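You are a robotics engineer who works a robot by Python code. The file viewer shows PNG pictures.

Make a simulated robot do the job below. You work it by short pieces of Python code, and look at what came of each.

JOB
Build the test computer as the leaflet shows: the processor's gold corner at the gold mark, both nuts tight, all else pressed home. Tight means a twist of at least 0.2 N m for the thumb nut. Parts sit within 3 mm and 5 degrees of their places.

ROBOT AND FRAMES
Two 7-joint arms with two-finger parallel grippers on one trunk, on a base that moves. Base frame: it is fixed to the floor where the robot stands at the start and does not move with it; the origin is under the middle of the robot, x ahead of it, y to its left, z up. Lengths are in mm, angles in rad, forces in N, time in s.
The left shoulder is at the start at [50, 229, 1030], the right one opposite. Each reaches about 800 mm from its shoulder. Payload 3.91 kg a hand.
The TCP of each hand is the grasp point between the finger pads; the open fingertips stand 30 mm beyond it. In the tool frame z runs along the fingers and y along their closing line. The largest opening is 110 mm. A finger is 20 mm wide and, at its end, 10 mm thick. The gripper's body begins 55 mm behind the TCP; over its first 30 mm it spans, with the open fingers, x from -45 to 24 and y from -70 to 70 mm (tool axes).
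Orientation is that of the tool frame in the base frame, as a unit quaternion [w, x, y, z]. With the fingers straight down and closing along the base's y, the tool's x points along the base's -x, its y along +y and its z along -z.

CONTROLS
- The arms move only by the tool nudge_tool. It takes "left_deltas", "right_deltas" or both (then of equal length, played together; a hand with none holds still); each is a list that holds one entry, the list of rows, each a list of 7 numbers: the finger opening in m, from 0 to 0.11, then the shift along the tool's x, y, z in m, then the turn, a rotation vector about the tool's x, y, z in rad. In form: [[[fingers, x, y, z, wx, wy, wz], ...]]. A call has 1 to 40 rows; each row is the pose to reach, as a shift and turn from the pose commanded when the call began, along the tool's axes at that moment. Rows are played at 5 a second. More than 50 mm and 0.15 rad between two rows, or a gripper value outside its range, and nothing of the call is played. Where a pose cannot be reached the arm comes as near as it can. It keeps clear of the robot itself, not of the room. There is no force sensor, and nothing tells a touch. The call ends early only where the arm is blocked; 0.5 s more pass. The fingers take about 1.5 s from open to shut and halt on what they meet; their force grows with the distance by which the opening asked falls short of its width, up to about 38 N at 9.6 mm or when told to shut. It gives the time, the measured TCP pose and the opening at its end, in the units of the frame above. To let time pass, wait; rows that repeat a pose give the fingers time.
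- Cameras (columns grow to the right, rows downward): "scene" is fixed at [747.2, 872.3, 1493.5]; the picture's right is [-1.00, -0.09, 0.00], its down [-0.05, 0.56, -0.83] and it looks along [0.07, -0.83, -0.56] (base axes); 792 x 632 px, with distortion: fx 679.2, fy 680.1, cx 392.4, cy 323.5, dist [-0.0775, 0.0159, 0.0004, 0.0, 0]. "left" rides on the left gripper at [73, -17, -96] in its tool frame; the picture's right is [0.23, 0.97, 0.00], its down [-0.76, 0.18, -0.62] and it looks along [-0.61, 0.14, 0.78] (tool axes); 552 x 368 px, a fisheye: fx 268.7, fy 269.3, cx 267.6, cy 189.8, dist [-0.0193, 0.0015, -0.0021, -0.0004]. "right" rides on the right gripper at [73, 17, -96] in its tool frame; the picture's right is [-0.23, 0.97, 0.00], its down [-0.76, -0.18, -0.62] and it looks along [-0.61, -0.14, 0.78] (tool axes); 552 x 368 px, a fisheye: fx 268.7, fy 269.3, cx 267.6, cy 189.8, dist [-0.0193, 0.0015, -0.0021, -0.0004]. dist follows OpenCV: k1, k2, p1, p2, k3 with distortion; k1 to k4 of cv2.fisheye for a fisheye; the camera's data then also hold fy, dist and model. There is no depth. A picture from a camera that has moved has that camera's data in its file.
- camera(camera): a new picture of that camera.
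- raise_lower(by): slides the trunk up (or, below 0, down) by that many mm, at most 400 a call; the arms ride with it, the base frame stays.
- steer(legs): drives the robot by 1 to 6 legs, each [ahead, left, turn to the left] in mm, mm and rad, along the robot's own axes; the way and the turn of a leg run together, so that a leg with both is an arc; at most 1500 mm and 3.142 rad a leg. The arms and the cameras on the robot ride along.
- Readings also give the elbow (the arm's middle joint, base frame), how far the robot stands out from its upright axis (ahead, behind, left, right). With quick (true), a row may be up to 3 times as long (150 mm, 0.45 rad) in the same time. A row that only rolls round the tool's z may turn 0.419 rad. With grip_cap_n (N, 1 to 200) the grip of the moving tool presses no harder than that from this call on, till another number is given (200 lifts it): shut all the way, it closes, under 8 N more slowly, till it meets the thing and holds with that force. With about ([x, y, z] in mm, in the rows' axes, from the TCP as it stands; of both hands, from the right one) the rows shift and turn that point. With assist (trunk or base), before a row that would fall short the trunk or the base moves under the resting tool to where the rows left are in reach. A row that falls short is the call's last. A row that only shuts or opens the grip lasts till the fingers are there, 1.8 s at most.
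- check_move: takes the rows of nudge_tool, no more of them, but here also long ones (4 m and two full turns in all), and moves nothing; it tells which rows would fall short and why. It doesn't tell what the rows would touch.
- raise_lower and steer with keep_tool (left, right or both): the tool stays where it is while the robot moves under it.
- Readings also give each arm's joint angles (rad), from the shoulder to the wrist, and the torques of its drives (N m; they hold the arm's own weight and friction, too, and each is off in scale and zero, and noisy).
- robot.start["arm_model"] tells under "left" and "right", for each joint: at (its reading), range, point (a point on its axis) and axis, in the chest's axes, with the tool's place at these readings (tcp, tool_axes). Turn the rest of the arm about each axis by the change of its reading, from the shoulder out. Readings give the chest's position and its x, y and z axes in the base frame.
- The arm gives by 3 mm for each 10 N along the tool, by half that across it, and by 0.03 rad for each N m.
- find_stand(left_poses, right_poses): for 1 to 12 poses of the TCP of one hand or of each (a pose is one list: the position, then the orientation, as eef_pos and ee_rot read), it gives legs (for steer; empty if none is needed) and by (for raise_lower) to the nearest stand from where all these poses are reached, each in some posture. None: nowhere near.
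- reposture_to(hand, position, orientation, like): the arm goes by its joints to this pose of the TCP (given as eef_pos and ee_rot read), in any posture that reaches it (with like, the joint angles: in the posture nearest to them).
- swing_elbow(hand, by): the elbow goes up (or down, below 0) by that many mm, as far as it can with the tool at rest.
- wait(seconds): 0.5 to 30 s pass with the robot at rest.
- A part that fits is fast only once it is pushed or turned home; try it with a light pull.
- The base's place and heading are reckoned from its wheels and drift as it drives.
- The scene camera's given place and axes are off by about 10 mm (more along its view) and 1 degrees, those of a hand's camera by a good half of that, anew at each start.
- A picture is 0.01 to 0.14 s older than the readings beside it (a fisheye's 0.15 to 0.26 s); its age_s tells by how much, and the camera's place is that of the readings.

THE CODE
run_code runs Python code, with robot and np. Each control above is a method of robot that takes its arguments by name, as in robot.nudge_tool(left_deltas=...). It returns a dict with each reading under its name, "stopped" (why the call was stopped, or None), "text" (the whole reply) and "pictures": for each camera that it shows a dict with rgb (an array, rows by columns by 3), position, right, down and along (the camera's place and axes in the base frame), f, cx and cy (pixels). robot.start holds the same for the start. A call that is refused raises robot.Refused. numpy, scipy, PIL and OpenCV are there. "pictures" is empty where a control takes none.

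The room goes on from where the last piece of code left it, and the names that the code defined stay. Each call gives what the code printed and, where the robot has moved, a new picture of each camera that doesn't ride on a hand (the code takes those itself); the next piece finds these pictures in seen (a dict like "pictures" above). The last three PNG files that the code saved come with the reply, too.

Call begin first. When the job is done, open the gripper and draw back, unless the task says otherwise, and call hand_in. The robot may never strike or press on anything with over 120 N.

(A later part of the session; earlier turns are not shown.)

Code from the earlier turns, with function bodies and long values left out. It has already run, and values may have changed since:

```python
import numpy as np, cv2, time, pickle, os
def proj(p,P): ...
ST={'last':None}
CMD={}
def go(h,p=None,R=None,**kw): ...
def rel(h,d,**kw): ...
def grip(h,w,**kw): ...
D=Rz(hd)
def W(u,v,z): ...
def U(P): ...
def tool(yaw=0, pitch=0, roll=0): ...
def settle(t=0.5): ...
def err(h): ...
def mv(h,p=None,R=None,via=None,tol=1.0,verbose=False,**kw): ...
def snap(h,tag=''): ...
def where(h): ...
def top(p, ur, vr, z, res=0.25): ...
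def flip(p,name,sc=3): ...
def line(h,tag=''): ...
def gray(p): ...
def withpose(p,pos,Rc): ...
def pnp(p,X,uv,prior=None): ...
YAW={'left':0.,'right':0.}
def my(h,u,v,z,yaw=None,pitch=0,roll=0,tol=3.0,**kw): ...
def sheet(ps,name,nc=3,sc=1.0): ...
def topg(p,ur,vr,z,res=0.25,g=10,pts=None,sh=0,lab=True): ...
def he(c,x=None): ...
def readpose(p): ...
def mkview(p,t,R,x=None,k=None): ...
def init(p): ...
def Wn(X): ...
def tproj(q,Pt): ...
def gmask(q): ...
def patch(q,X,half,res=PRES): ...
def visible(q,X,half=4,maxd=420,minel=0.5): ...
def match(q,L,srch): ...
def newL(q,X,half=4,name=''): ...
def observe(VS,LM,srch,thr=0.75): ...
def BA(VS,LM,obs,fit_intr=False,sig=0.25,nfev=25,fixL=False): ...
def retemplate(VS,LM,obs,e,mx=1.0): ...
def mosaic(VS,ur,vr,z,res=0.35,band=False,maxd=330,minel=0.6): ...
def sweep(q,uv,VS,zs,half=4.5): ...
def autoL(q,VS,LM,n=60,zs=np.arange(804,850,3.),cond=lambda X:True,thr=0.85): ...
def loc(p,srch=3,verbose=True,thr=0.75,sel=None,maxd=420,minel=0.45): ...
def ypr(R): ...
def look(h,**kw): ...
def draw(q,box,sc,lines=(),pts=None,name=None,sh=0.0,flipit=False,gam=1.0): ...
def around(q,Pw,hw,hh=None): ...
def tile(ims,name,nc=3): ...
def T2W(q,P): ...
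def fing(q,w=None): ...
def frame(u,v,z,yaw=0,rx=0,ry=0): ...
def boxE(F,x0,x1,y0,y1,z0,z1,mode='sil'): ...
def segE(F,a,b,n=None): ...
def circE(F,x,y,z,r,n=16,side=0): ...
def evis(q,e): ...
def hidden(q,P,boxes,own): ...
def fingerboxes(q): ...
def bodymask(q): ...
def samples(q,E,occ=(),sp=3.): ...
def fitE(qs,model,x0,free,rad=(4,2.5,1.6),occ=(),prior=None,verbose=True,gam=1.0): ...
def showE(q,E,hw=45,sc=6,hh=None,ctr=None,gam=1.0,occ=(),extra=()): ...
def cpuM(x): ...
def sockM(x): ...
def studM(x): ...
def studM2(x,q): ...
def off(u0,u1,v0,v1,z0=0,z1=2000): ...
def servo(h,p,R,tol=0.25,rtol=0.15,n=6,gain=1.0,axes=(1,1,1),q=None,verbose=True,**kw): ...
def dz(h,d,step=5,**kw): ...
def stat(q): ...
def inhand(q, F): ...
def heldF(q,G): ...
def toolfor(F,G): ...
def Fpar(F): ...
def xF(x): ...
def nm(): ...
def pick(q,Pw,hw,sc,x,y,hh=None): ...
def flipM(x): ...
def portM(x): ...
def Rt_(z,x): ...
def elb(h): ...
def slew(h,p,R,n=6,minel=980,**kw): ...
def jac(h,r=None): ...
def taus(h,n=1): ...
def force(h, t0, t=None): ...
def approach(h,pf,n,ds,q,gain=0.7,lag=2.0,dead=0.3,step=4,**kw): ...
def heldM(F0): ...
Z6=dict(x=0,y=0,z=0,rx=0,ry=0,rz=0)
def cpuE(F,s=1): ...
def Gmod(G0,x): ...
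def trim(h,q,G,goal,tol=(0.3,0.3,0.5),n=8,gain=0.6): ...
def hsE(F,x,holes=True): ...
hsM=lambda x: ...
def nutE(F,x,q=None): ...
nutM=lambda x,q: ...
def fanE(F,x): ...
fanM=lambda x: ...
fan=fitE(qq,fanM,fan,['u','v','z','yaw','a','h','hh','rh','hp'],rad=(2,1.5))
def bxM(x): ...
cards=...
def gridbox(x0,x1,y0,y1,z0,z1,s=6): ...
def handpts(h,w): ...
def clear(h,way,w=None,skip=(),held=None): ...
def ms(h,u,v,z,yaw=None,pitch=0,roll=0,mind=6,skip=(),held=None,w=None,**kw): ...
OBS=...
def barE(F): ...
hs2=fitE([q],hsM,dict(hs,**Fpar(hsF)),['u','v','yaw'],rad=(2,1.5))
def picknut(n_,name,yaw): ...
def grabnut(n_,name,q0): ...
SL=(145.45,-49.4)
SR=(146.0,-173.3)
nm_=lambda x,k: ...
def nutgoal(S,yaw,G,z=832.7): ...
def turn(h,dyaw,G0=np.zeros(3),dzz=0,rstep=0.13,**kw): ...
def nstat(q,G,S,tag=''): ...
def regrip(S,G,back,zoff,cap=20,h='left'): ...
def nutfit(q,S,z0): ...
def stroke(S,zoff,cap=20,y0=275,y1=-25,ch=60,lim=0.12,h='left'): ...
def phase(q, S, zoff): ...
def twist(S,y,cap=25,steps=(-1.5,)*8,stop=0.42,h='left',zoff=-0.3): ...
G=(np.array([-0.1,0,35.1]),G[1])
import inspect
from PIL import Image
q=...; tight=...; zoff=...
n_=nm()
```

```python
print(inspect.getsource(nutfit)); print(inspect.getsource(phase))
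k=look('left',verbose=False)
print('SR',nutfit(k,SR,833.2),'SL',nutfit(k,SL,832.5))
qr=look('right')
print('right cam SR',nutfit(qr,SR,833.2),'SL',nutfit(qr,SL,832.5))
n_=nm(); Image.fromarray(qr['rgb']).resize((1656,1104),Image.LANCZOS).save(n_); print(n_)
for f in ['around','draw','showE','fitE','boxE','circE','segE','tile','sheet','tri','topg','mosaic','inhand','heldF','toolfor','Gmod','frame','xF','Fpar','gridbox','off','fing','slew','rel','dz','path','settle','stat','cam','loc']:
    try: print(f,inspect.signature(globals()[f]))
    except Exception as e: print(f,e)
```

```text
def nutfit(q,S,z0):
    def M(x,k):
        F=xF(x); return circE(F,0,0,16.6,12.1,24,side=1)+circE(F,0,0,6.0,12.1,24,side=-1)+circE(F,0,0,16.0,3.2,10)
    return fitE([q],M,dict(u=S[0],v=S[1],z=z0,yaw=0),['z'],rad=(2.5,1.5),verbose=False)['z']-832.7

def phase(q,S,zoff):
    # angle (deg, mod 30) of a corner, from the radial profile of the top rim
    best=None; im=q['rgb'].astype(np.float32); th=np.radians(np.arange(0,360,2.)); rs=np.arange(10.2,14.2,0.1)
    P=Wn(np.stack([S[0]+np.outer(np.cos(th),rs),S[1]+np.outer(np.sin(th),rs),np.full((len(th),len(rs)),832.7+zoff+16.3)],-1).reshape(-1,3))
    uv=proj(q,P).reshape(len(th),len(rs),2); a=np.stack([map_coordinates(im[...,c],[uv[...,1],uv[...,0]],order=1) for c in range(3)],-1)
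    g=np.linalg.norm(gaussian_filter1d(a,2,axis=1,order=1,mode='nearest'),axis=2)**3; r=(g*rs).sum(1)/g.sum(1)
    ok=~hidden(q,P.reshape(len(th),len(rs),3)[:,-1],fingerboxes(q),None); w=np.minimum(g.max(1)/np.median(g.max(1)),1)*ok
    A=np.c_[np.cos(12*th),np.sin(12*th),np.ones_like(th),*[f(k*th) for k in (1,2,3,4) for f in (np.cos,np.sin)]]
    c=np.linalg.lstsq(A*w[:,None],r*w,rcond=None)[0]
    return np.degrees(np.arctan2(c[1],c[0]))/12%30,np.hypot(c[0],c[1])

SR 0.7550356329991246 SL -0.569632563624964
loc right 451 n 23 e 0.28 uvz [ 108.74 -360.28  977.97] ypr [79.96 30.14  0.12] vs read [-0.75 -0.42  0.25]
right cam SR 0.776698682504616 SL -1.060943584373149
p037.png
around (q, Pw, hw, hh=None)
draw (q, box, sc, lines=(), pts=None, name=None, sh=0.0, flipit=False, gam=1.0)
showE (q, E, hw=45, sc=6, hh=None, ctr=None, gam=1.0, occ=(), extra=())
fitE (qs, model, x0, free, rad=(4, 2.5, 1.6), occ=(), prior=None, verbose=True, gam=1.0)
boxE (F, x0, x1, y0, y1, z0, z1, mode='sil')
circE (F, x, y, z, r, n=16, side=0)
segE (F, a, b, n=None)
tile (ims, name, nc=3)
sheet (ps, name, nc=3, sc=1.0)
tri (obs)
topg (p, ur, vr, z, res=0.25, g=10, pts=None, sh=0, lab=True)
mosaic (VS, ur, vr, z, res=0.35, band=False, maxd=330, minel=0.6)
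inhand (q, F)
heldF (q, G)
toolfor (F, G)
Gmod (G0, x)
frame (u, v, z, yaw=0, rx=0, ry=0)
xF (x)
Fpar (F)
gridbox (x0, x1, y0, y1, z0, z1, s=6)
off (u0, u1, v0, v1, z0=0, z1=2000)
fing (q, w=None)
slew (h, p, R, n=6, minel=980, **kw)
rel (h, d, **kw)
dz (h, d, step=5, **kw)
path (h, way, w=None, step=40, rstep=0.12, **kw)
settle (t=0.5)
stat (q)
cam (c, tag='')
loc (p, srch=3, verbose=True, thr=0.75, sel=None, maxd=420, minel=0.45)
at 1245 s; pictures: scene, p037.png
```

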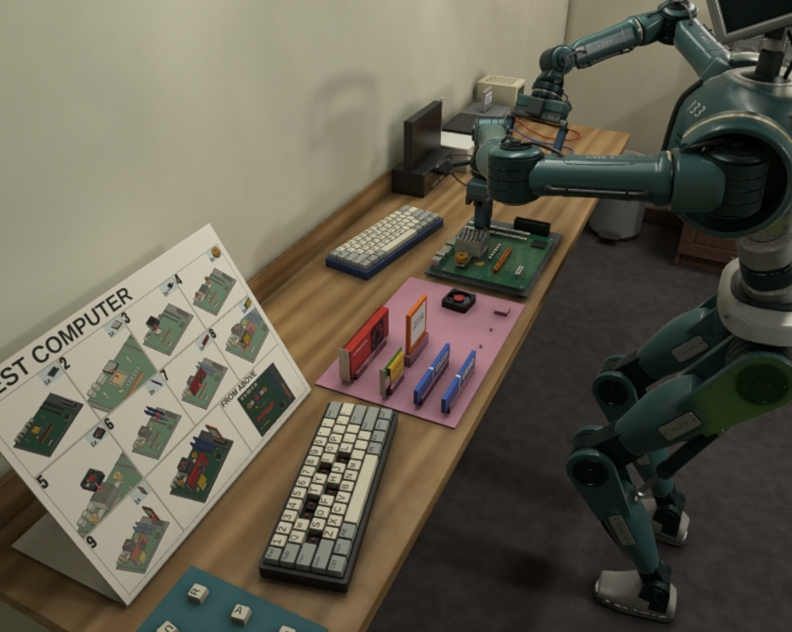

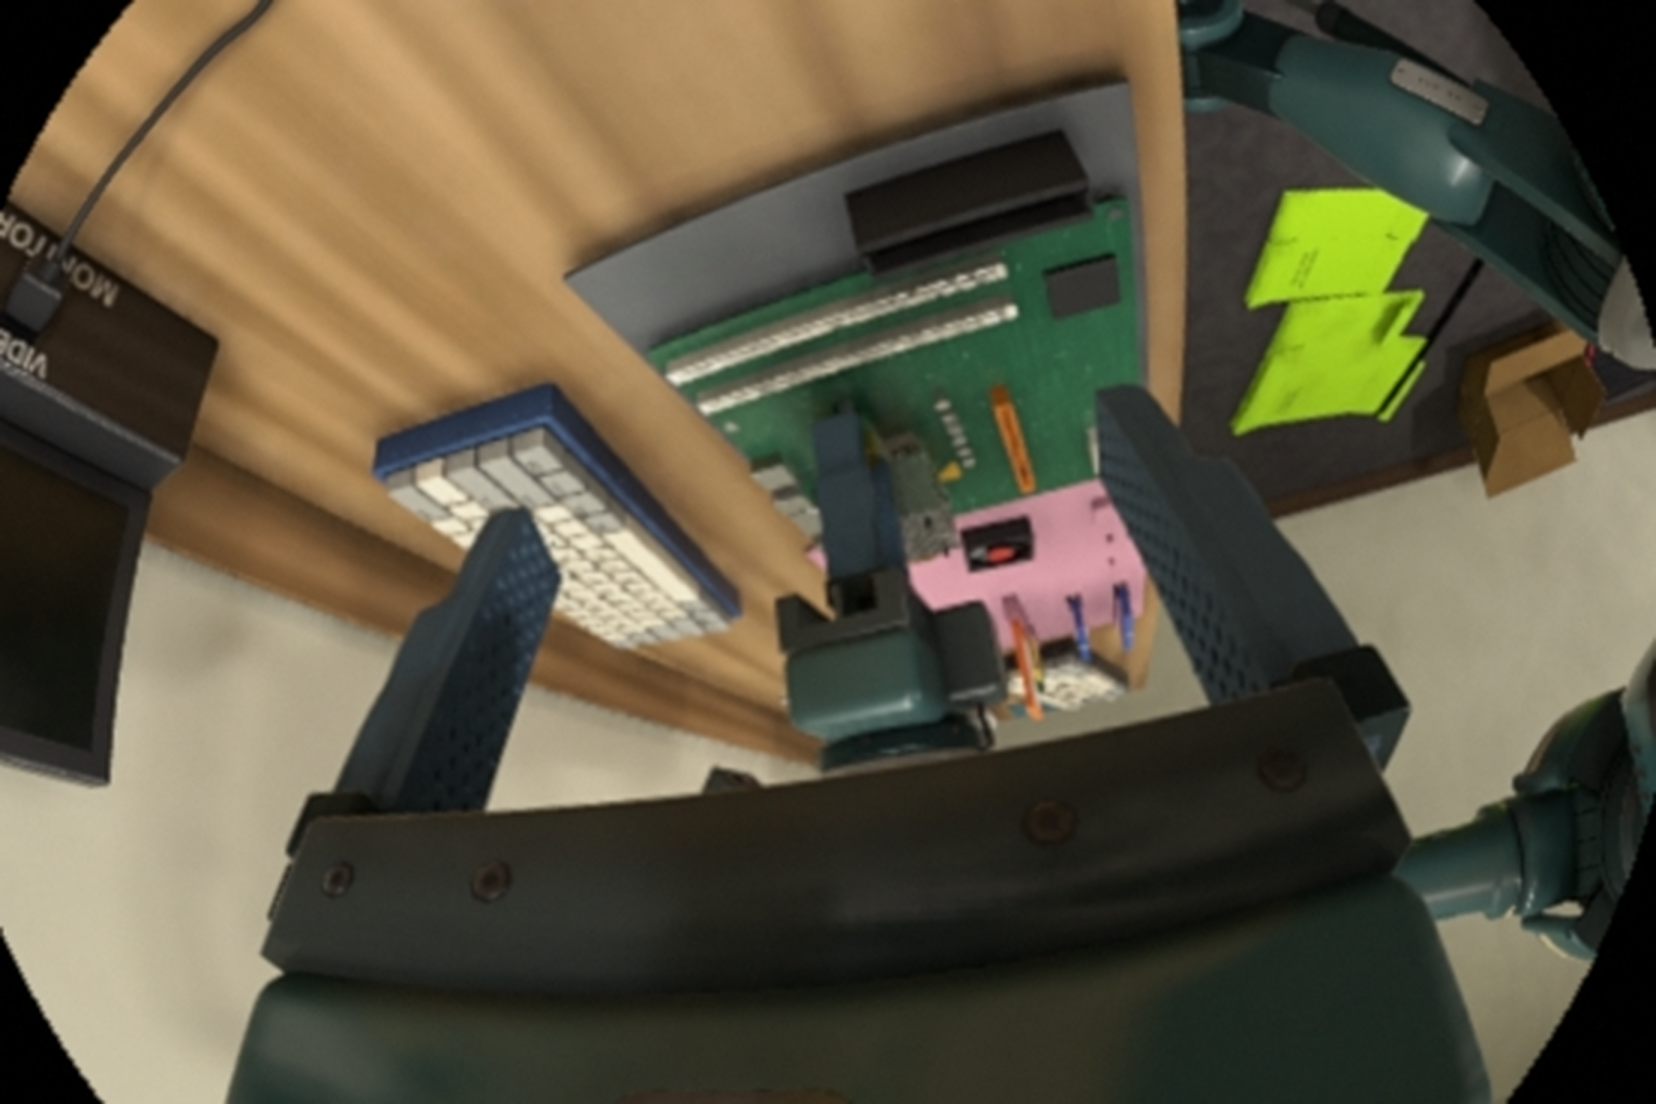

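```python
dz('left',60,step=15)
OBS['nutR']=(133,158,-186,-161,800,850)
NV=[]
for (u,v,z,yaw) in [(146,-111,935,180),(146,-111,935,90),(146,-111,935,0),(146,-160,925,0),(146,-60,925,0),(146,-111,935,270),(146,-170,925,200),(146,-55,925,200)]:
    ms('left',u,v,z,yaw,step=25); NV.append(look('left'))
def nut2(qs,S,z0):
    def M(x,k):
        F=xF(x); return circE(F,0,0,16.6,12.1,24,side=1)+circE(F,0,0,6.0,12.1,24,side=-1)+circE(F,0,0,16.0,3.2,10)
    return fitE(qs,M,dict(u=S[0],v=S[1],z=z0,yaw=0),['u','v','z'],rad=(2.5,1.5),verbose=True)
print(nut2(NV,SR,833.2)); print(nut2(NV,SL,832.4))
print(hs2)
x=dict(hs2); x.setdefault('rx',0); x.setdefault('ry',0)
print(fitE(NV,hsM,x,['u','v','z','yaw','rx','ry'],rad=(2.5,1.5)))
```

```text
loc left 452 n 36 e 0.27 uvz [ 145.3  -111.18  934.23] ypr [179.93  -0.18   0.05] vs read [0.19 0.28 0.29]
loc left 453 n 63 e 0.12 uvz [ 145.95 -112.09  935.53] ypr [90.03 -0.07 -0.05] vs read [-0.54  0.11 -0.26]
loc left 454 n 46 e 0.21 uvz [ 146.44 -110.94  933.87] ypr [ 0.06 -0.16 -0.56] vs read [ 0.77 -0.31  0.23]
loc left 455 n 41 e 0.19 uvz [ 145.13 -159.37  925.09] ypr [0.12 0.06 0.16] vs read [-0.03  0.11 -0.01]
loc left 456 n 46 e 0.22 uvz [145.11 -58.89 923.83] ypr [-0.42 -0.06  0.11] vs read [-0.55 -0.84  0.07]
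loc left 457 n 70 e 0.13 uvz [ 145.47 -111.35  934.58] ypr [-89.93  -0.4   -0.03] vs read [ 0.05 -0.34 -1.12]
loc left 458 n 32 e 0.20 uvz [ 146.   -171.19  926.09] ypr [-159.9    -0.06    0.09] vs read [ 0.18 -0.14  0.42]
loc left 459 n 52 e 0.20 uvz [146.03 -54.21 924.41] ypr [-159.88   -0.05    0.09] vs read [-0.33  0.14 -0.36]
fit n 253 med 0.25 u=145.97(0.06) v=-173.17(0.08) z=833.51(0.13)
{'u': np.float64(145.96974921651116), 'v': np.float64(-173.1661210394366), 'z': np.float64(833.5110255728247), 'yaw': 0}
fit n 257 med 0.29 u=145.35(0.07) v=-49.47(0.08) z=832.27(0.13)
{'u': np.float64(145.34921572852343), 'v': np.float64(-49.47022317874976), 'z': np.float64(832.2729369739732), 'yaw': 0}
{'u': np.float64(144.8469509344138), 'v': np.float64(-111.64759770012878), 'z': np.float64(827.354083312149), 'yaw': np.float64(-89.86924772662454), 'a': 27, 'b': np.float64(26.9494227021628), 'z0': np.float64(5.744293794333489), 'z1': np.float64(37.728192341572154), 'L': np.float64(71.32166794916414), 'w': np.float64(9.767968482552586), 'b0': np.float64(4.260091159682904), 'b1': np.float64(5.17811939846146), 'hp': np.float64(61.94881406949686), 'r': np.float64(3.4914259190786816), 'ry': np.float64(-0.024837113969734675), 'rx': np.float64(-0.09453041130136045)}
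fit n 1060 med 0.44 u=144.77(0.05) v=-111.22(0.08) z=826.64(0.09) yaw=-89.83(0.05) rx=0.25(0.21) ry=-0.48(0.14)
{'u': np.float64(144.7716901860925), 'v': np.float64(-111.22136384781474), 'z': np.float64(826.6428067040629), 'yaw': np.float64(-89.83338443739312), 'a': 27, 'b': np.float64(26.9494227021628), 'z0': np.float64(5.744293794333489), 'z1': np.float64(37.728192341572154), 'L': np.float64(71.32166794916414), 'w': np.float64(9.767968482552586), 'b0': np.float64(4.260091159682904), 'b1': np.float64(5.17811939846146), 'hp': np.float64(61.94881406949686), 'r': np.float64(3.4914259190786816), 'ry': np.float64(-0.4792014509867174), 'rx': np.float64(0.25102680832946855)}
at 1279 s; pictures: scene
```

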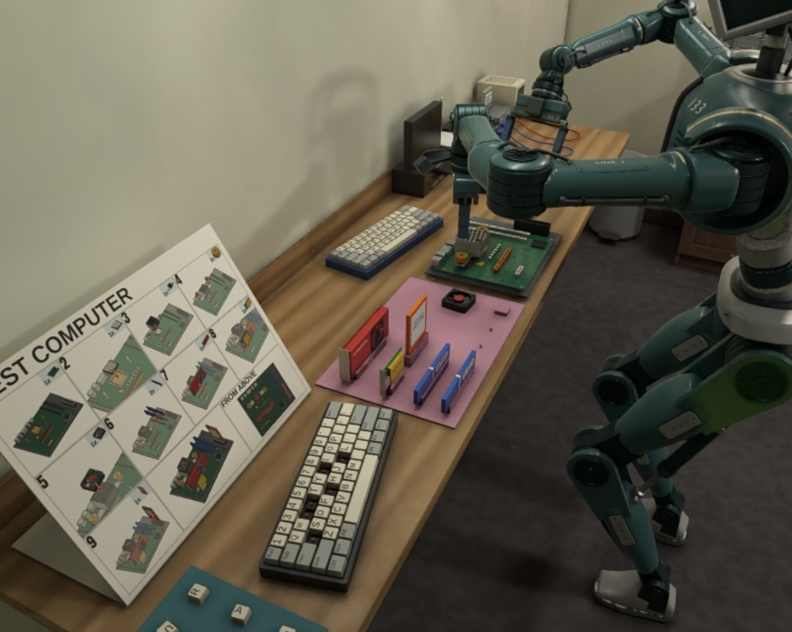

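```python
SR=(146.0,-173.2); SL=(145.4,-49.45)
ms('left',SR[0],SR[1],925,250,step=25)
q=look('left',verbose=False)
pT,RT=nutgoal(SR,250,G,832.7+0.8)
q=servo('left',pT+[0,0,22],RT,tol=0.6,rtol=0.4,gain=0.8,n=3,verbose=False)
dz('left',-22)
k=twist(SR,250,cap=200,steps=(-10,)*8,stop=0.5,zoff=0.7)
```

```text
too far
Traceback (most recent call last):
  File "code94", line 7, in <module>
    k=twist(SR,250,cap=200,steps=(-10,)*8,stop=0.5,zoff=0.7)
  File "code80", line 3, in twist
    turn(h,y-YAW[h]); q=look(h,verbose=False); pT,RT=nutgoal(S,YAW[h],G,832.7+zoff)
    ~~~~^^^^^^^^^^^^
  File "code75", line 6, in turn
    r=path(h,way,rstep=0.149,**kw); YAW[h]+=dyaw; return r
UnboundLocalError: cannot access local variable 'r' where it is not associated with a value
at 1285 s; pictures: scene
```

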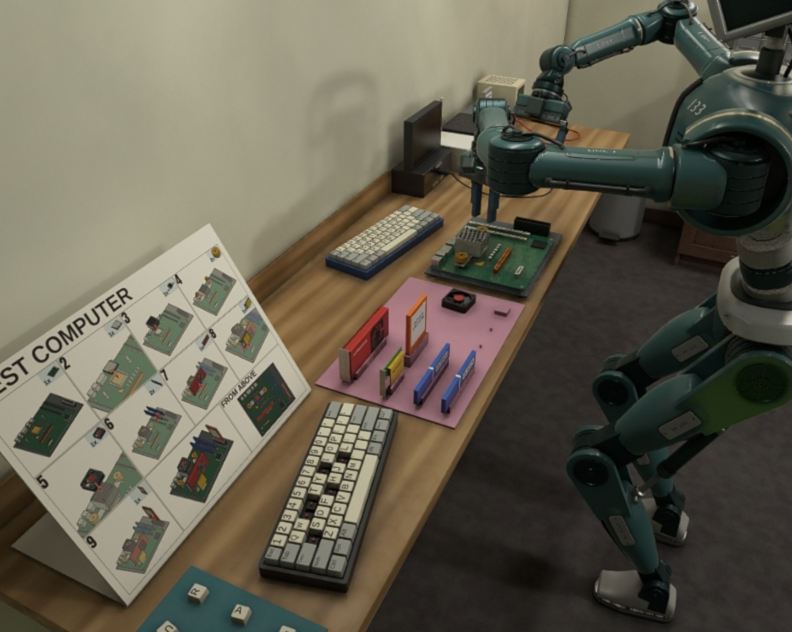

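```python
_turn=turn
def turn(h,dyaw,*a,**kw):
    if abs(dyaw)<1e-6: return {}
    return _turn(h,dyaw,*a,**kw)
print(U(CMD['left'][0]),YAW)
go('left',pT+[0,0,20],RT,step=10)
q=servo('left',pT+[0,0,20],RT,tol=0.6,rtol=0.4,gain=0.8,n=3,verbose=False); stat(q)
dz('left',-20)
k=twist(SR,250,cap=200,steps=(-10,)*8,stop=0.5,zoff=0.7)
```

```text
[ 146.  -173.2  903. ] {'left': 250, 'right': -280}
  at [ 146.39 -173.62  888.53] ypr [-110.23   -0.01   -0.14] cmd-act [ 2.63 -0.89 -1.71] w 30.3 n 60 e 0.12 tau [16.34, 0.03, 6.04, 0.11, -0.13, -0.03, 0.14]
  at [ 146.09 -173.01  868.28] ypr [-109.74   -0.33    0.21] cmd-act [ 2.73 -0.42 -1.23] w 30.3 n 54 e 0.16 tau [15.62, -0.07, 6.0, 0.02, -0.1, -0.06, 0.08]
free tau7 0.070 phase (np.float64(24.758933405797322), np.float64(0.140105446454552))
gripped 0.06333333333333334 23.9
  yaw 240.0 act 240.24 twist [-0.1  -0.09  0.04] w 23.6 phase 22.4
  yaw 230.0 act 230.01 twist [0.07 0.01 0.06] w 22.4 phase 22.5
  yaw 220.0 act 220.28 twist [-0.49 -0.27 -0.24] w 22.2 phase 19.6
  yaw 210.0 act 210.46 twist [-0.44 -0.29 -0.24] w 22.2 phase 10.4
  yaw 200.0 act 200.39 twist [-0.4  -0.16 -0.15] w 22.2 phase 29.7
  yaw 190.0 act 190.43 twist [-0.46 -0.32 -0.15] w 22.2 phase 19.6
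  yaw 180.0 act 180.46 twist [-0.51 -0.29 -0.18] w 22.2 phase 10.5
  yaw 170.0 act 170.51 twist [-0.46 -0.25 -0.18] w 22.3 phase 0.2
peak 0.4 phase after (np.float64(2.8947203543311297), np.float64(0.11670876025899408)) height 0.9402694534796865
at 1313 s; pictures: scene
```

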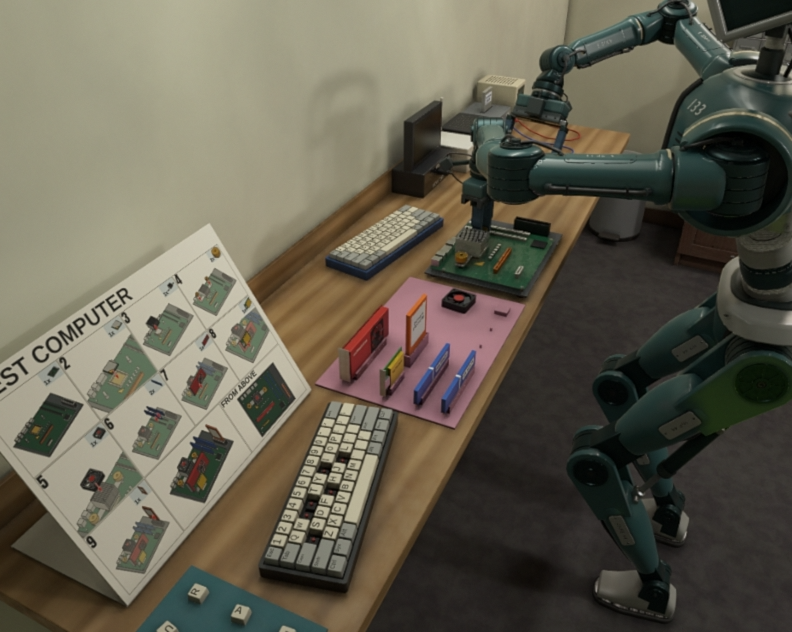

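```python
def tonut(S,yaw,zoff,h='left'):
    p=U(CMD[h][0])
    if p[2]<915: dz(h,920-p[2],step=12)
    ms(h,S[0],S[1],920,yaw,step=25)
    pT,RT=nutgoal(S,yaw,G,832.7+zoff)
    go(h,pT+[0,0,20],RT,step=10)
    q=servo(h,pT+[0,0,20],RT,tol=0.6,rtol=0.4,gain=0.8,n=3,verbose=False)
    dz(h,-20)
tonut(SL,30,-0.4)
k=twist(SL,30,cap=200,steps=(10,10,10,10,20,20,20,30,30,30,30),stop=9,zoff=-0.3)
```

```text
at [145.74 -49.46 867.05] ypr [30.    0.33 -0.17] cmd-act [ 1.61 -1.03 -0.62] w 30.4 n 38 e 0.25 tau [15.47, 0.64, 6.17, 0.18, -0.11, -0.05, 0.06]
free tau7 0.071 phase (np.float64(1.6574861428841885), np.float64(0.09015542152923409))
gripped 0.21333333333333335 22.4
  yaw 40.0 act 39.63 twist [0.4  0.19 0.08] w 23.4 phase 4.2
  yaw 50.0 act 49.74 twist [0.27 0.17 0.15] w 24.0 phase 5.4
  yaw 60.0 act 59.75 twist [ 0.05 -0.02 -0.04] w 23.6 phase 3.8
  yaw 70.0 act 69.86 twist [-0.02 -0.08 -0.08] w 22.2 phase 5.6
  yaw 90.0 act 89.88 twist [0.32 0.26 0.06] w 23.4 phase 6.2
  yaw 110.0 act 110.19 twist [-0.03 -0.08 -0.02] w 23.0 phase 6.0
  yaw 130.0 act 129.98 twist [0.39 0.19 0.08] w 22.9 phase 10.5
  yaw 160.0 act 160.20 twist [-0.05 -0.1  -0.16] w 22.8 phase 9.2
  yaw 190.0 act 190.05 twist [0.25 0.14 0.12] w 23.9 phase 11.2
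  yaw 220.0 act 219.90 twist [0.46 0.29 0.16] w 22.3 phase 12.8
  yaw 250.0 act 249.98 twist [ 0.04 -0.08 -0.04] w 23.4 phase 13.5
peak 0.37374999999999997 phase after (np.float64(14.301138556526825), np.float64(0.13081387744492698)) height -0.3463282327431898
at 1356 s; pictures: scene
```

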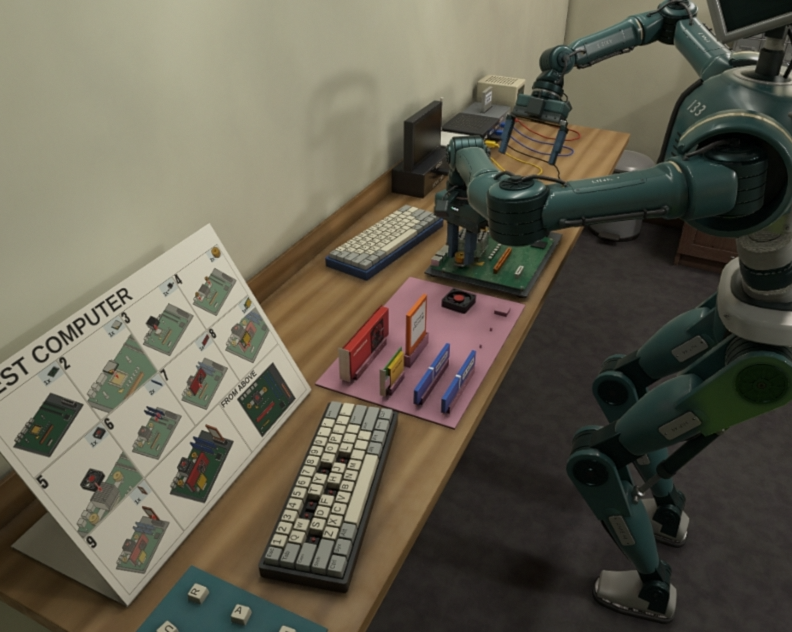

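```python
k=twist(SL,250,cap=200,steps=(-10,)*12,stop=9,zoff=-0.35)
```

```text
at [145.38 -49.1  867.69] ypr [-109.95   -0.09    0.08] cmd-act [ 1.47 -0.89 -1.43] w 30.4 n 33 e 0.24 tau [14.94, 1.37, 6.52, 0.39, -0.13, -0.04, 0.05]
free tau7 0.064 phase (np.float64(13.494516297898501), np.float64(0.11862133024317495))
gripped 0.043333333333333335 23.4
  yaw 240.0 act 239.90 twist [-0.21 -0.24 -0.1 ] w 23.8 phase 14.1
  yaw 230.0 act 229.79 twist [-0.04  0.01 -0.08] w 23.5 phase 13.4
  yaw 220.0 act 219.74 twist [0.02 0.05 0.07] w 22.4 phase 14.1
  yaw 210.0 act 210.29 twist [-0.46 -0.33 -0.29] w 22.8 phase 14.6
  yaw 200.0 act 200.24 twist [-0.42 -0.21 -0.16] w 23.6 phase 5.5
  yaw 190.0 act 190.36 twist [-0.25 -0.18 -0.19] w 23.7 phase 13.2
  yaw 180.0 act 179.98 twist [-0.08  0.04  0.02] w 23.1 phase 11.4
  yaw 170.0 act 170.32 twist [-0.18 -0.17 -0.15] w 22.1 phase 7.5
  yaw 160.0 act 160.26 twist [-0.48 -0.32 -0.25] w 23.1 phase 12.1
  yaw 150.0 act 150.12 twist [-0.15 -0.13 -0.14] w 23.8 phase 10.8
  yaw 140.0 act 140.06 twist [-0.12 -0.12 -0.06] w 23.8 phase 6.5
  yaw 130.0 act 129.67 twist [0.06 0.05 0.08] w 22.7 phase 9.9
peak 0.40375 phase after (np.float64(9.452229149584896), np.float64(0.07885651082572835)) height -0.11318957596142809
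at 1386 s; pictures: scene
```

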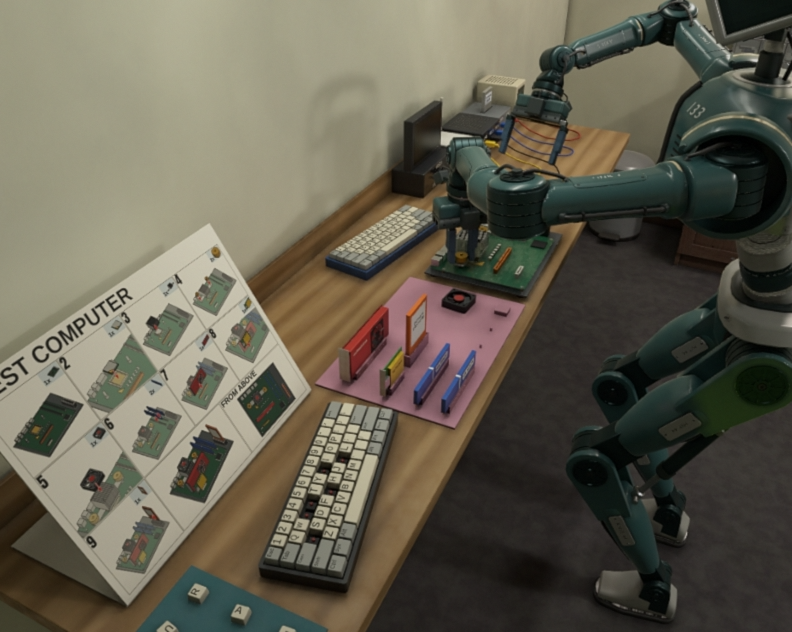

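```python
dz('left',60,step=15)
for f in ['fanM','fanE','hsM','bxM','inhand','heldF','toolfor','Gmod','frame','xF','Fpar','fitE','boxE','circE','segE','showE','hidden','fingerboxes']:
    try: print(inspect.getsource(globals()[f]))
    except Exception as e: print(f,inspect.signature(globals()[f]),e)
print(fan); print(cards); print(Z6)
FV=[]
for (u,v,z,yaw) in [(107,57,920,90),(107,57,890,0),(107,57,890,90),(107,57,890,180)]:
    ms('left',u,v,z,yaw,step=25); FV.append(look('left'))
fan2=fitE(FV,fanM,fan,['u','v','yaw'],rad=(2.5,1.5))
tile([showE(q,fanM(fan2,0),hw=60,sc=5) for q in FV],nm(),2)
```

```text
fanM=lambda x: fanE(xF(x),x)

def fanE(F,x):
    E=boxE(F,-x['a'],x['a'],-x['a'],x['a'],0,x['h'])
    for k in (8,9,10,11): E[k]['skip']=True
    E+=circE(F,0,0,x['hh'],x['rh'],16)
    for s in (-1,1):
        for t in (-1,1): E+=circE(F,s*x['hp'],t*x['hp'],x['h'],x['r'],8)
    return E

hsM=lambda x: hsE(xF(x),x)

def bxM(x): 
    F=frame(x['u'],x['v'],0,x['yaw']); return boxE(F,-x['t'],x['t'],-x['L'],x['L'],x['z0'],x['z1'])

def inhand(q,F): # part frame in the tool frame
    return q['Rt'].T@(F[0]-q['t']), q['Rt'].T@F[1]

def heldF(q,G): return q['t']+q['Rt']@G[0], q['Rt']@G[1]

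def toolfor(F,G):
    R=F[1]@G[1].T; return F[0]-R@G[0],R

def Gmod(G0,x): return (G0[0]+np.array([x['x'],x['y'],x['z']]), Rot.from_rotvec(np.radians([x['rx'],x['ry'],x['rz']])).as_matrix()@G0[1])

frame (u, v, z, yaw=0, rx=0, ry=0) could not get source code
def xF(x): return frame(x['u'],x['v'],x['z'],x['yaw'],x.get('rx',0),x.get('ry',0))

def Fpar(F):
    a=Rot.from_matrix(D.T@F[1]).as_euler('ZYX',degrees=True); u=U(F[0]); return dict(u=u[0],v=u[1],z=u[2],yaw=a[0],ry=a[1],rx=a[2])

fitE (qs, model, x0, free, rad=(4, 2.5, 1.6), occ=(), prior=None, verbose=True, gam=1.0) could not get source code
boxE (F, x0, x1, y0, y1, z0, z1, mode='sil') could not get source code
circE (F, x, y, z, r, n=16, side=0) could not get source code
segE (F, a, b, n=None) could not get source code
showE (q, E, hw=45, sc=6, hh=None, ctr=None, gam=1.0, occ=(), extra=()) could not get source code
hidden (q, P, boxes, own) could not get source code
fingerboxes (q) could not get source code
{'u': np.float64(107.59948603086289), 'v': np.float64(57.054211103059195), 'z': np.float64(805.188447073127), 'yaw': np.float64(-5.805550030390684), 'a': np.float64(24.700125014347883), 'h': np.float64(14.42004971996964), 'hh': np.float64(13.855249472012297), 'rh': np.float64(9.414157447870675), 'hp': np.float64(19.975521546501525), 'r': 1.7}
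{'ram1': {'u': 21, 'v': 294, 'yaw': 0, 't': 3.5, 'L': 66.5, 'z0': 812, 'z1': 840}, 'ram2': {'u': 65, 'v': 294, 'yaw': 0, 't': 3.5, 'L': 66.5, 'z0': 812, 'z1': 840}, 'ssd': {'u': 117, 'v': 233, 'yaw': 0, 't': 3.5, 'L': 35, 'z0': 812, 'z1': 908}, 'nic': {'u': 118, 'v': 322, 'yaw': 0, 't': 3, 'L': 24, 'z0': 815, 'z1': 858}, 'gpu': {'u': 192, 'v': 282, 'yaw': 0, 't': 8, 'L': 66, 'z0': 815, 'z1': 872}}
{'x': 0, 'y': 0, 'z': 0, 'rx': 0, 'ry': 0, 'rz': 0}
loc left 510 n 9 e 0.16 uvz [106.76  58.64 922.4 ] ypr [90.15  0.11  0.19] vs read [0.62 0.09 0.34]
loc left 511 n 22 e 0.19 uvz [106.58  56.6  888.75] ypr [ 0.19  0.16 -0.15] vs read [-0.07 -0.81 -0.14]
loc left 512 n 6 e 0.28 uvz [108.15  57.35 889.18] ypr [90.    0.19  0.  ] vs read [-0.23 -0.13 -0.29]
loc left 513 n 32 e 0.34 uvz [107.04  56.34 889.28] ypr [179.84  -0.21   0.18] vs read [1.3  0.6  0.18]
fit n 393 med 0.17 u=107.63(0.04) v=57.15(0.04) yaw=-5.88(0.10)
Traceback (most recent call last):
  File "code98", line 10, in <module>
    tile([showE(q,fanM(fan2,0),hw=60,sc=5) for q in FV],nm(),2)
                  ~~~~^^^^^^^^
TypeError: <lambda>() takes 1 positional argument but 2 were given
at 1401 s; pictures: scene
```

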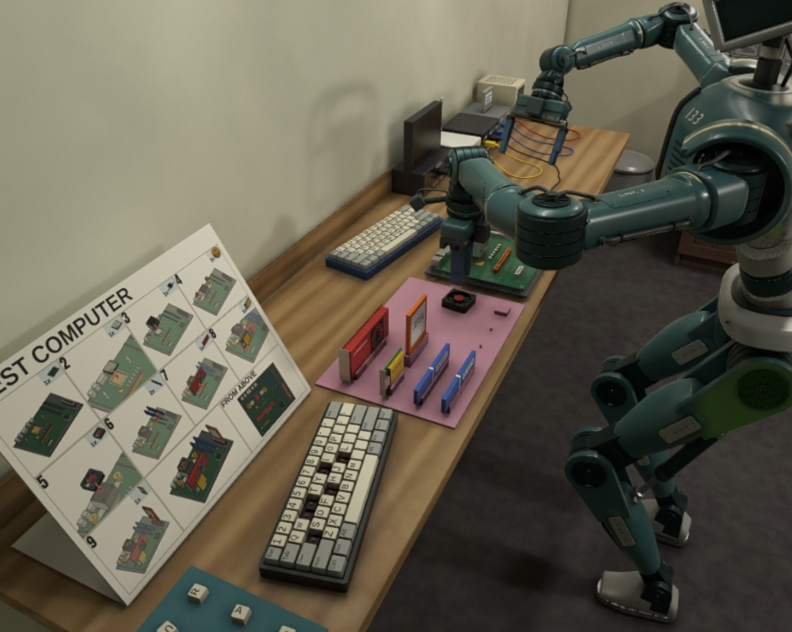

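```python
ims=[showE(q,fanM(fan2),hw=70,sc=4) for q in FV]
hs3=fitE(NV,hsM,dict(hs2),['u','v','z','yaw','rx','ry'],rad=(2.5,1.5))
def pegE(x):
    F=xF(x); E=[]
    for s in (-1,1):
        for t in (-1,1):
            E+=segE(F,(s*20,t*20,x['z1']),(s*20,t*20,x['z1']+x['ph']),3)
    return E
ims2=[]
for q in [NV[0],NV[1],NV[2],NV[5]]:
    F=xF(hs3)
    pts=np.array([F[0]+F[1]@np.array([s*20,t*20,z]) for s in (-1,1) for t in (-1,1) for z in (38.4,44)])
    ims2.append(draw(q,around(q,F[0]+[0,0,38],70),4,pts=pts))
tile(ims,nm(),2); tile(ims2,nm(),2)
```

```text
fit n 1060 med 0.44 u=144.77(0.05) v=-111.22(0.08) z=826.64(0.09) yaw=-89.83(0.05) rx=0.25(0.21) ry=-0.48(0.14)
at 1401 s; pictures: p038.png, p039.png
```

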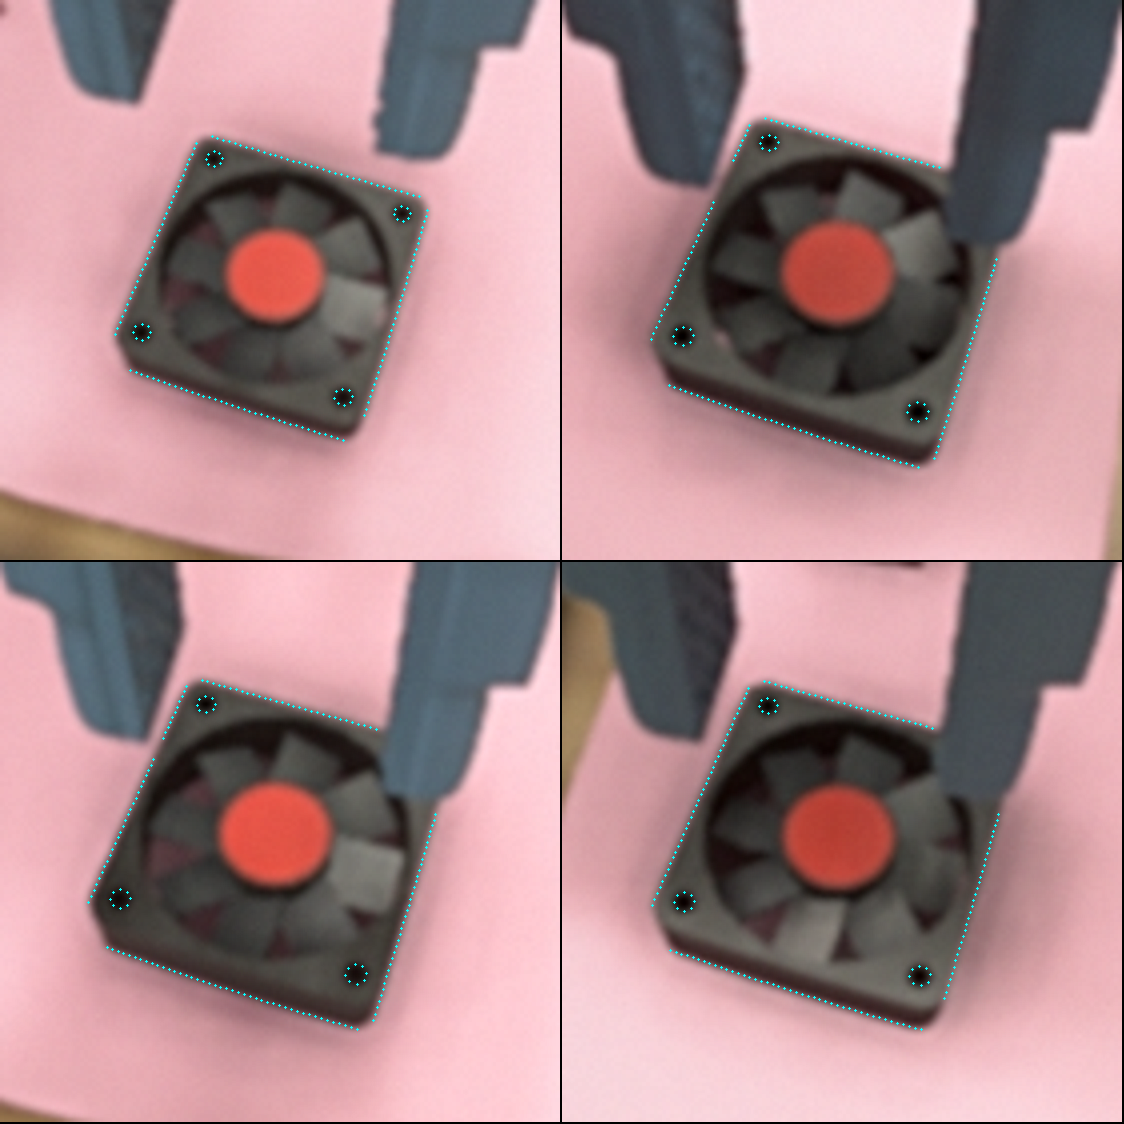

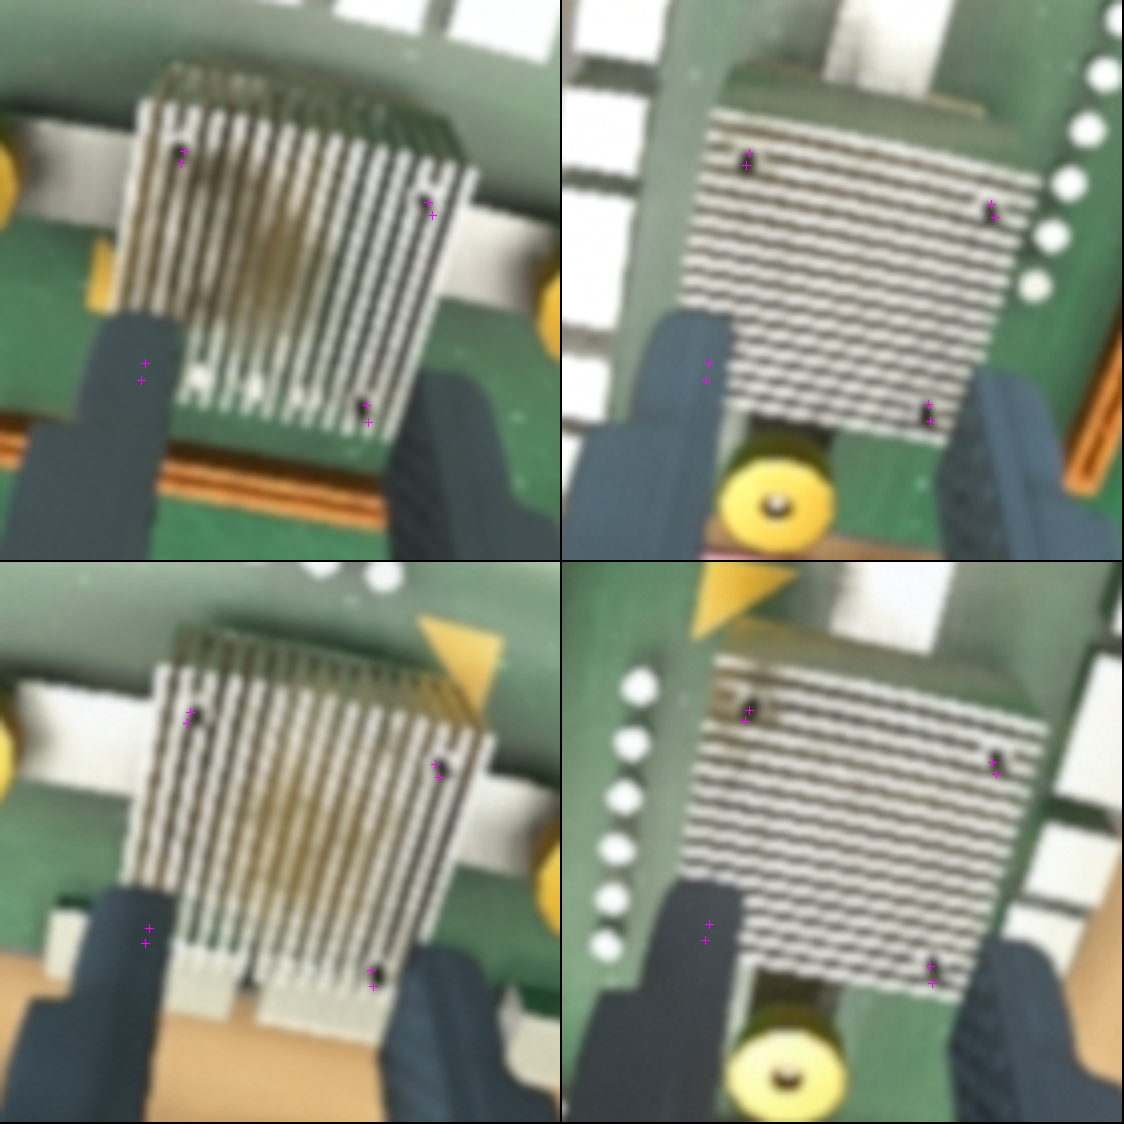

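```python
from scipy.optimize import least_squares
def blob(q,P,r=4,thr=0.5,ch=None):
    uv=proj(q,np.array([P]))[0]; im=q['rgb'].astype(float).mean(2)
    c=uv.copy()
    for it in range(4):
        x0,y0=np.round(c).astype(int); ys,xs=np.mgrid[y0-r-1:y0+r+2,x0-r-1:x0+r+2]
        a=im[ys,xs]; m=((xs-c[0])**2+(ys-c[1])**2)<=r*r
        lo=a[m].min(); hi=np.median(a)
        w=np.clip(lo+thr*(hi-lo)-a,0,None)*m
        c=np.array([(w*xs).sum(),(w*ys).sum()])/w.sum()
    return c,lo,hi
F=xF(hs3); PEG=[]
for s in (-1,1):
    for t in (-1,1):
        P=F[0]+F[1]@np.array([s*20,t*20,41.5])+D@[0,0.5,0]; obs=[]
        for q in NV:
            if hidden(q,np.array([P,P+[2,0,0],P-[2,0,0],P+[0,2,0],P-[0,2,0]]),fingerboxes(q),None).any(): continue
            try: c,lo,hi=blob(q,P)
            except Exception: continue
            if np.linalg.norm(c-proj(q,np.array([P]))[0])<3: obs.append((q,c))
        r=least_squares(lambda X: np.concatenate([proj(q,X[None])[0]-c for q,c in obs]),P,loss='soft_l1',f_scale=0.4)
        print(s,t,len(obs),U(r.x),np.abs(r.fun).mean()); PEG.append(U(r.x))
PEG=np.array(PEG); print(PEG.mean(0))
d=PEG-PEG.mean(0); nom=np.array([F[1]@np.array([s*20,t*20,0]) for s in (-1,1) for t in (-1,1)])@D
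print('yaw corr',np.degrees((nom[:,0]*d[:,1]-nom[:,1]*d[:,0]).sum()/(nom[:,:2]**2).sum()))
```

```text
-1 -1 6 [124.69 -89.93 866.84] 0.31478092199035146
-1 1 6 [164.63 -90.03 867.22] 0.24701602029724276
1 -1 6 [ 124.78 -129.84  867.3 ] 0.20910053434678608
1 1 6 [ 164.76 -129.87  867.7 ] 0.27116745757264954
[ 144.72 -109.92  867.27]
yaw corr -0.1345929886869766
at 1401 s; pictures: none, as the robot has not moved
```

```python
PC=PEG.mean(0)
fan=fan2; yw=90+fan['yaw']
ms('left',fan['u'],fan['v'],880,yw,step=25); grip('left',64,grip_cap_n=200)
off(70,145,20,95)
pT=W(fan['u'],fan['v'],838.0); RT=tool(yw)
go('left',pT+[0,0,18],RT,step=10)
def fanfit(q,x0=None,free=('u','v','yaw')): return fitE([q],fanM,dict(x0 or fan),list(free),rad=(3,2,1.5))
q=look('left'); f=fanfit(q)
q=servo('left',W(f['u'],f['v'],856),tool(90+f['yaw']),tol=0.5,rtol=0.4,gain=0.8,n=3,q=q,verbose=False); stat(q)
dz('left',-18); q=look('left'); f=fanfit(q); print(inhand(q,xF(f))[0],ypr(q['Rt']))
tile([showE(q,fanM(f),hw=80,sc=5)],nm(),1)
```

```text
loc left 514 n 3 e 9.00 uvz [107.65  58.83 855.83] ypr [84.24 -0.21  0.07] vs read [0. 0. 0.]
fit n 134 med 0.55 u=107.45(0.10) v=57.57(0.11) yaw=-5.86(0.21)
  few landmarks
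  at [107.65  58.83 855.83] ypr [84.24 -0.21  0.07] cmd-act [-0.02 -1.68  0.17] w 63.8 n 3 e 9.00 tau [13.3, 1.42, 6.13, 0.2, -0.05, -0.01, 0.09]
loc left 515 n 3 e 9.00 uvz [108.48  58.12 839.07] ypr [84.32 -0.21  0.02] vs read [0. 0. 0.]
fit n 143 med 0.67 u=107.49(0.10) v=57.88(0.12) yaw=-5.80(0.21)
[ 0.22  0.95 33.89] [84.32 -0.21  0.02]
at 1408 s; pictures: scene, p040.png
```

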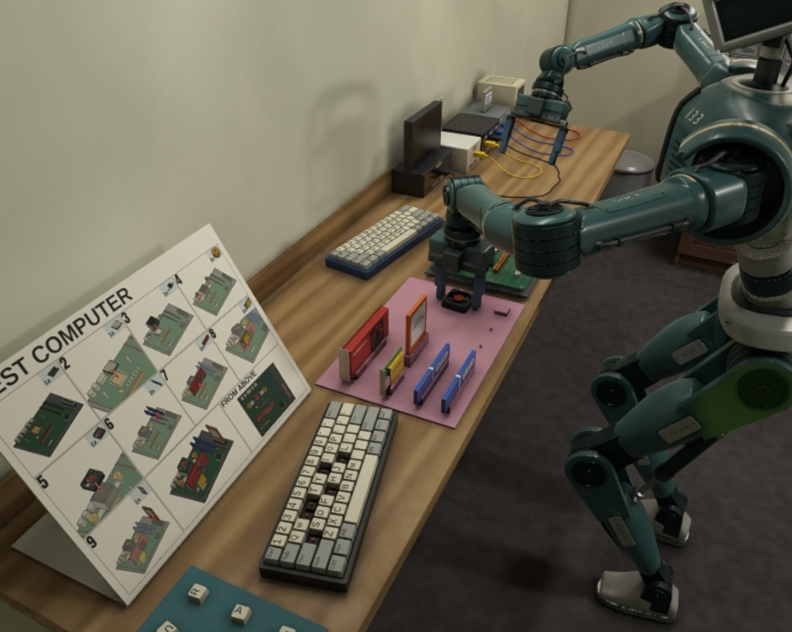

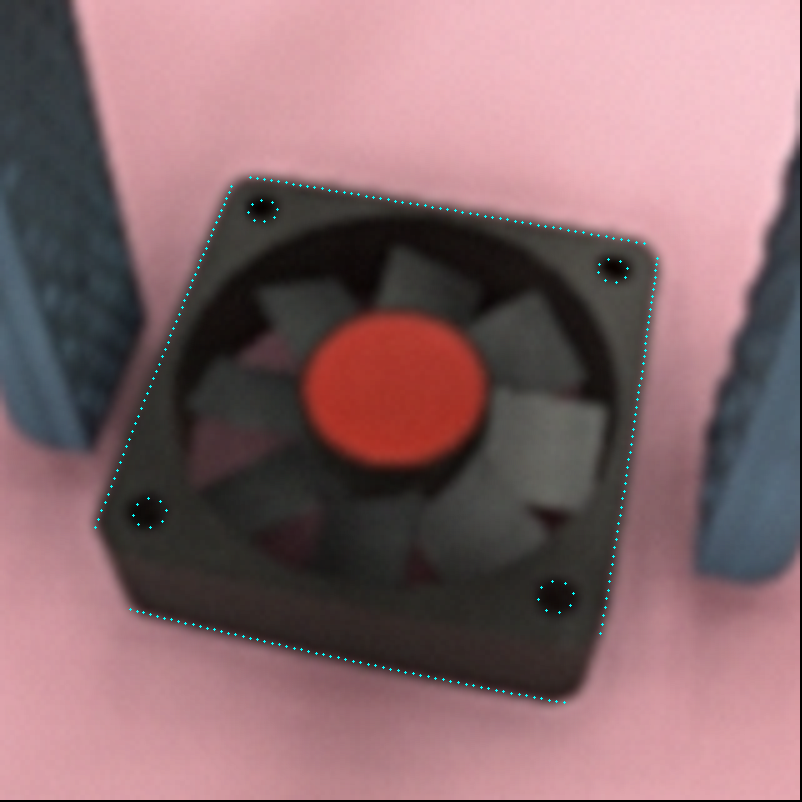

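```python
rel('left',D@[-0.8,0,-0.5])
r=grip('left',0,grip_cap_n=25); settle(1.0); print(ST['last']['left_gripper_width'])
qa=look('left',verbose=False); fa=dict(fan,a=25.0,h=15.0,hh=14.4,hp=20.0,z=804.85,rx=0,ry=0)
fa=fitE([qa],fanM,fa,['u','v','z','yaw','rh','hh'],rad=(3,2,1.5)); Ga=inhand(qa,xF(fa)); print(Ga[0])
r=grip('left',0,grip_cap_n=200)
dz('left',10,step=4); dz('left',70,step=12); q=look('left'); print(q['w'])
def fanH(x,k):
    return fanE(heldF(QQ[k],Gmod(Ga,x)),{**fa,**x})
QQ=[q]; x=fitE(QQ,fanH,dict(Z6),['x','y','z','rx','ry','rz'],rad=(3,2,1.5)); 
tile([showE(qa,fanM(fa),hw=80,sc=5),showE(q,fanH(x,0),hw=80,sc=5)],nm(),2)
```

```text
48.9
fit n 119 med 0.11 u=106.62(0.09) v=58.04(0.13) z=803.99(0.20) yaw=-5.61(0.16) rh=9.41(30.00) hh=14.40(30.00)
[-0.48  0.19 33.23]
loc left 517 n 6 e 0.37 uvz [105.46  58.15 917.33] ypr [84.3  -0.16 -0.02] vs read [-0.21 -0.17  0.94]
48.9
Traceback (most recent call last):
  File "code102", line 9, in <module>
    QQ=[q]; x=fitE(QQ,fanH,dict(Z6),['x','y','z','rx','ry','rz'],rad=(3,2,1.5));
              ~~~~^^^^^^^^^^^^^^^^^^^^^^^^^^^^^^^^^^^^^^^^^^^^^^^^^^^^^^^^^^^^^
  File "code102", line 8, in fanH
    return fanE(heldF(QQ[k],Gmod(Ga,x)),{**fa,**x})
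                      ~~^^^
TypeError: list indices must be integers or slices, not dict
at 1415 s; pictures: scene
```

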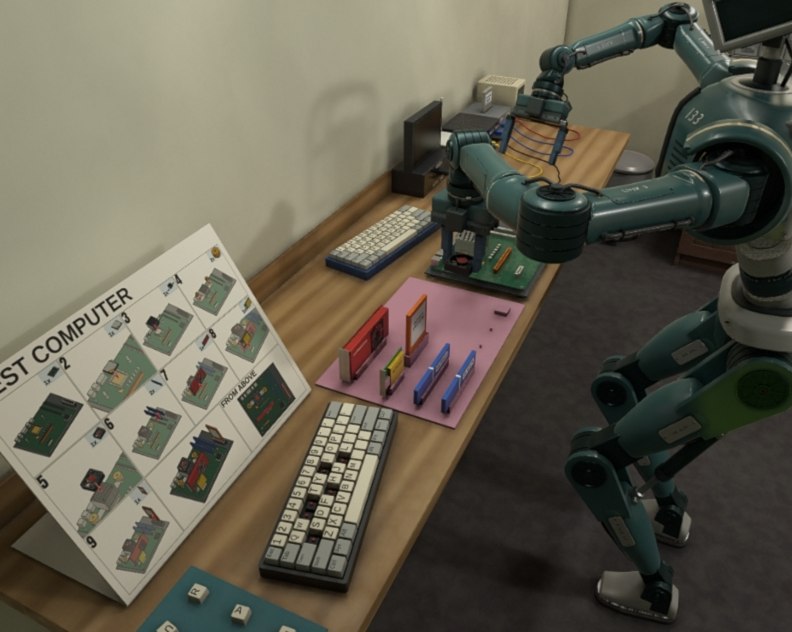

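```python
def fanH(x,k):
    return fanE(heldF(k,Gmod(Ga,x)),{**fa,**{kk:v for kk,v in x.items() if kk in ('a','h')}})
ms('left',120,0,930,90.04,step=15,held=gridbox(-25,25,-25,25,18,34))
qb=look('left'); print(qb['w'])
x=fitE([q,qb],fanH,dict(Z6),['x','y','z','rx','ry','rz'],rad=(3,2,1.5)); 
x2=fitE([q,qb],fanH,dict(Z6,a=25,h=15),['x','y','z','rx','ry','rz','a','h'],rad=(3,2,1.5)); 
print(Gmod(Ga,x)[0],Gmod(Ga,x2)[0])
def holes(q,G):
    F=heldF(q,G); return np.array([F[0]+F[1]@np.array([s*20,t*20,15]) for s in (-1,1) for t in (-1,1)])
obs=[(k,np.array([blob(k,P,r=5,thr=0.6)[0] for P in holes(k,Gmod(Ga,x))])) for k in (qa,q,qb)]
for k,c in obs: print((c-proj(k,holes(k,Gmod(Ga,x)))).ravel())
r=least_squares(lambda p: np.concatenate([(proj(k,holes(k,Gmod(Ga,dict(Z6,x=p[0],y=p[1],z=p[2],rz=p[3]))))-c).ravel() for k,c in obs]),np.zeros(4))
print(r.x,Ga[0]+r.x[:3],np.abs(r.fun).mean())
tile([showE(q,fanH(x,q),hw=80,sc=5),showE(qb,fanH(x,qb),hw=80,sc=5)],nm(),2)
```

```text
loc left 518 n 21 e 0.14 uvz [120.66  -0.18 931.03] ypr [90.07  0.11 -0.19] vs read [ 0.28 -0.33  0.18]
48.9
fit n 230 med 0.12 x=-0.18(0.14) y=0.05(0.10) z=0.26(0.20) rx=0.02(0.33) ry=0.06(0.30) rz=0.04(0.16)
fit n 232 med 0.10 x=0.92(0.24) y=-0.19(0.09) z=-1.50(0.48) rx=0.05(0.30) ry=0.25(0.29) rz=0.03(0.14) a=24.61(0.09) h=14.82(0.31)
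[-0.66  0.24 33.49] [ 0.44  0.   31.73]
[ 0.99 -0.49  0.19  0.37 -0.06 -0.61 -0.47  0.21]
[ 0.73 -0.41  0.25  0.34  0.03 -0.47 -0.48  0.21]
[ 0.86 -0.41  0.26  0.4  -0.24 -0.49 -0.46  0.25]
[ 0.73 -0.08 -1.04  0.14] [ 0.24  0.11 32.19] 0.0971632051030203
at 1417 s; pictures: scene, p041.png
```

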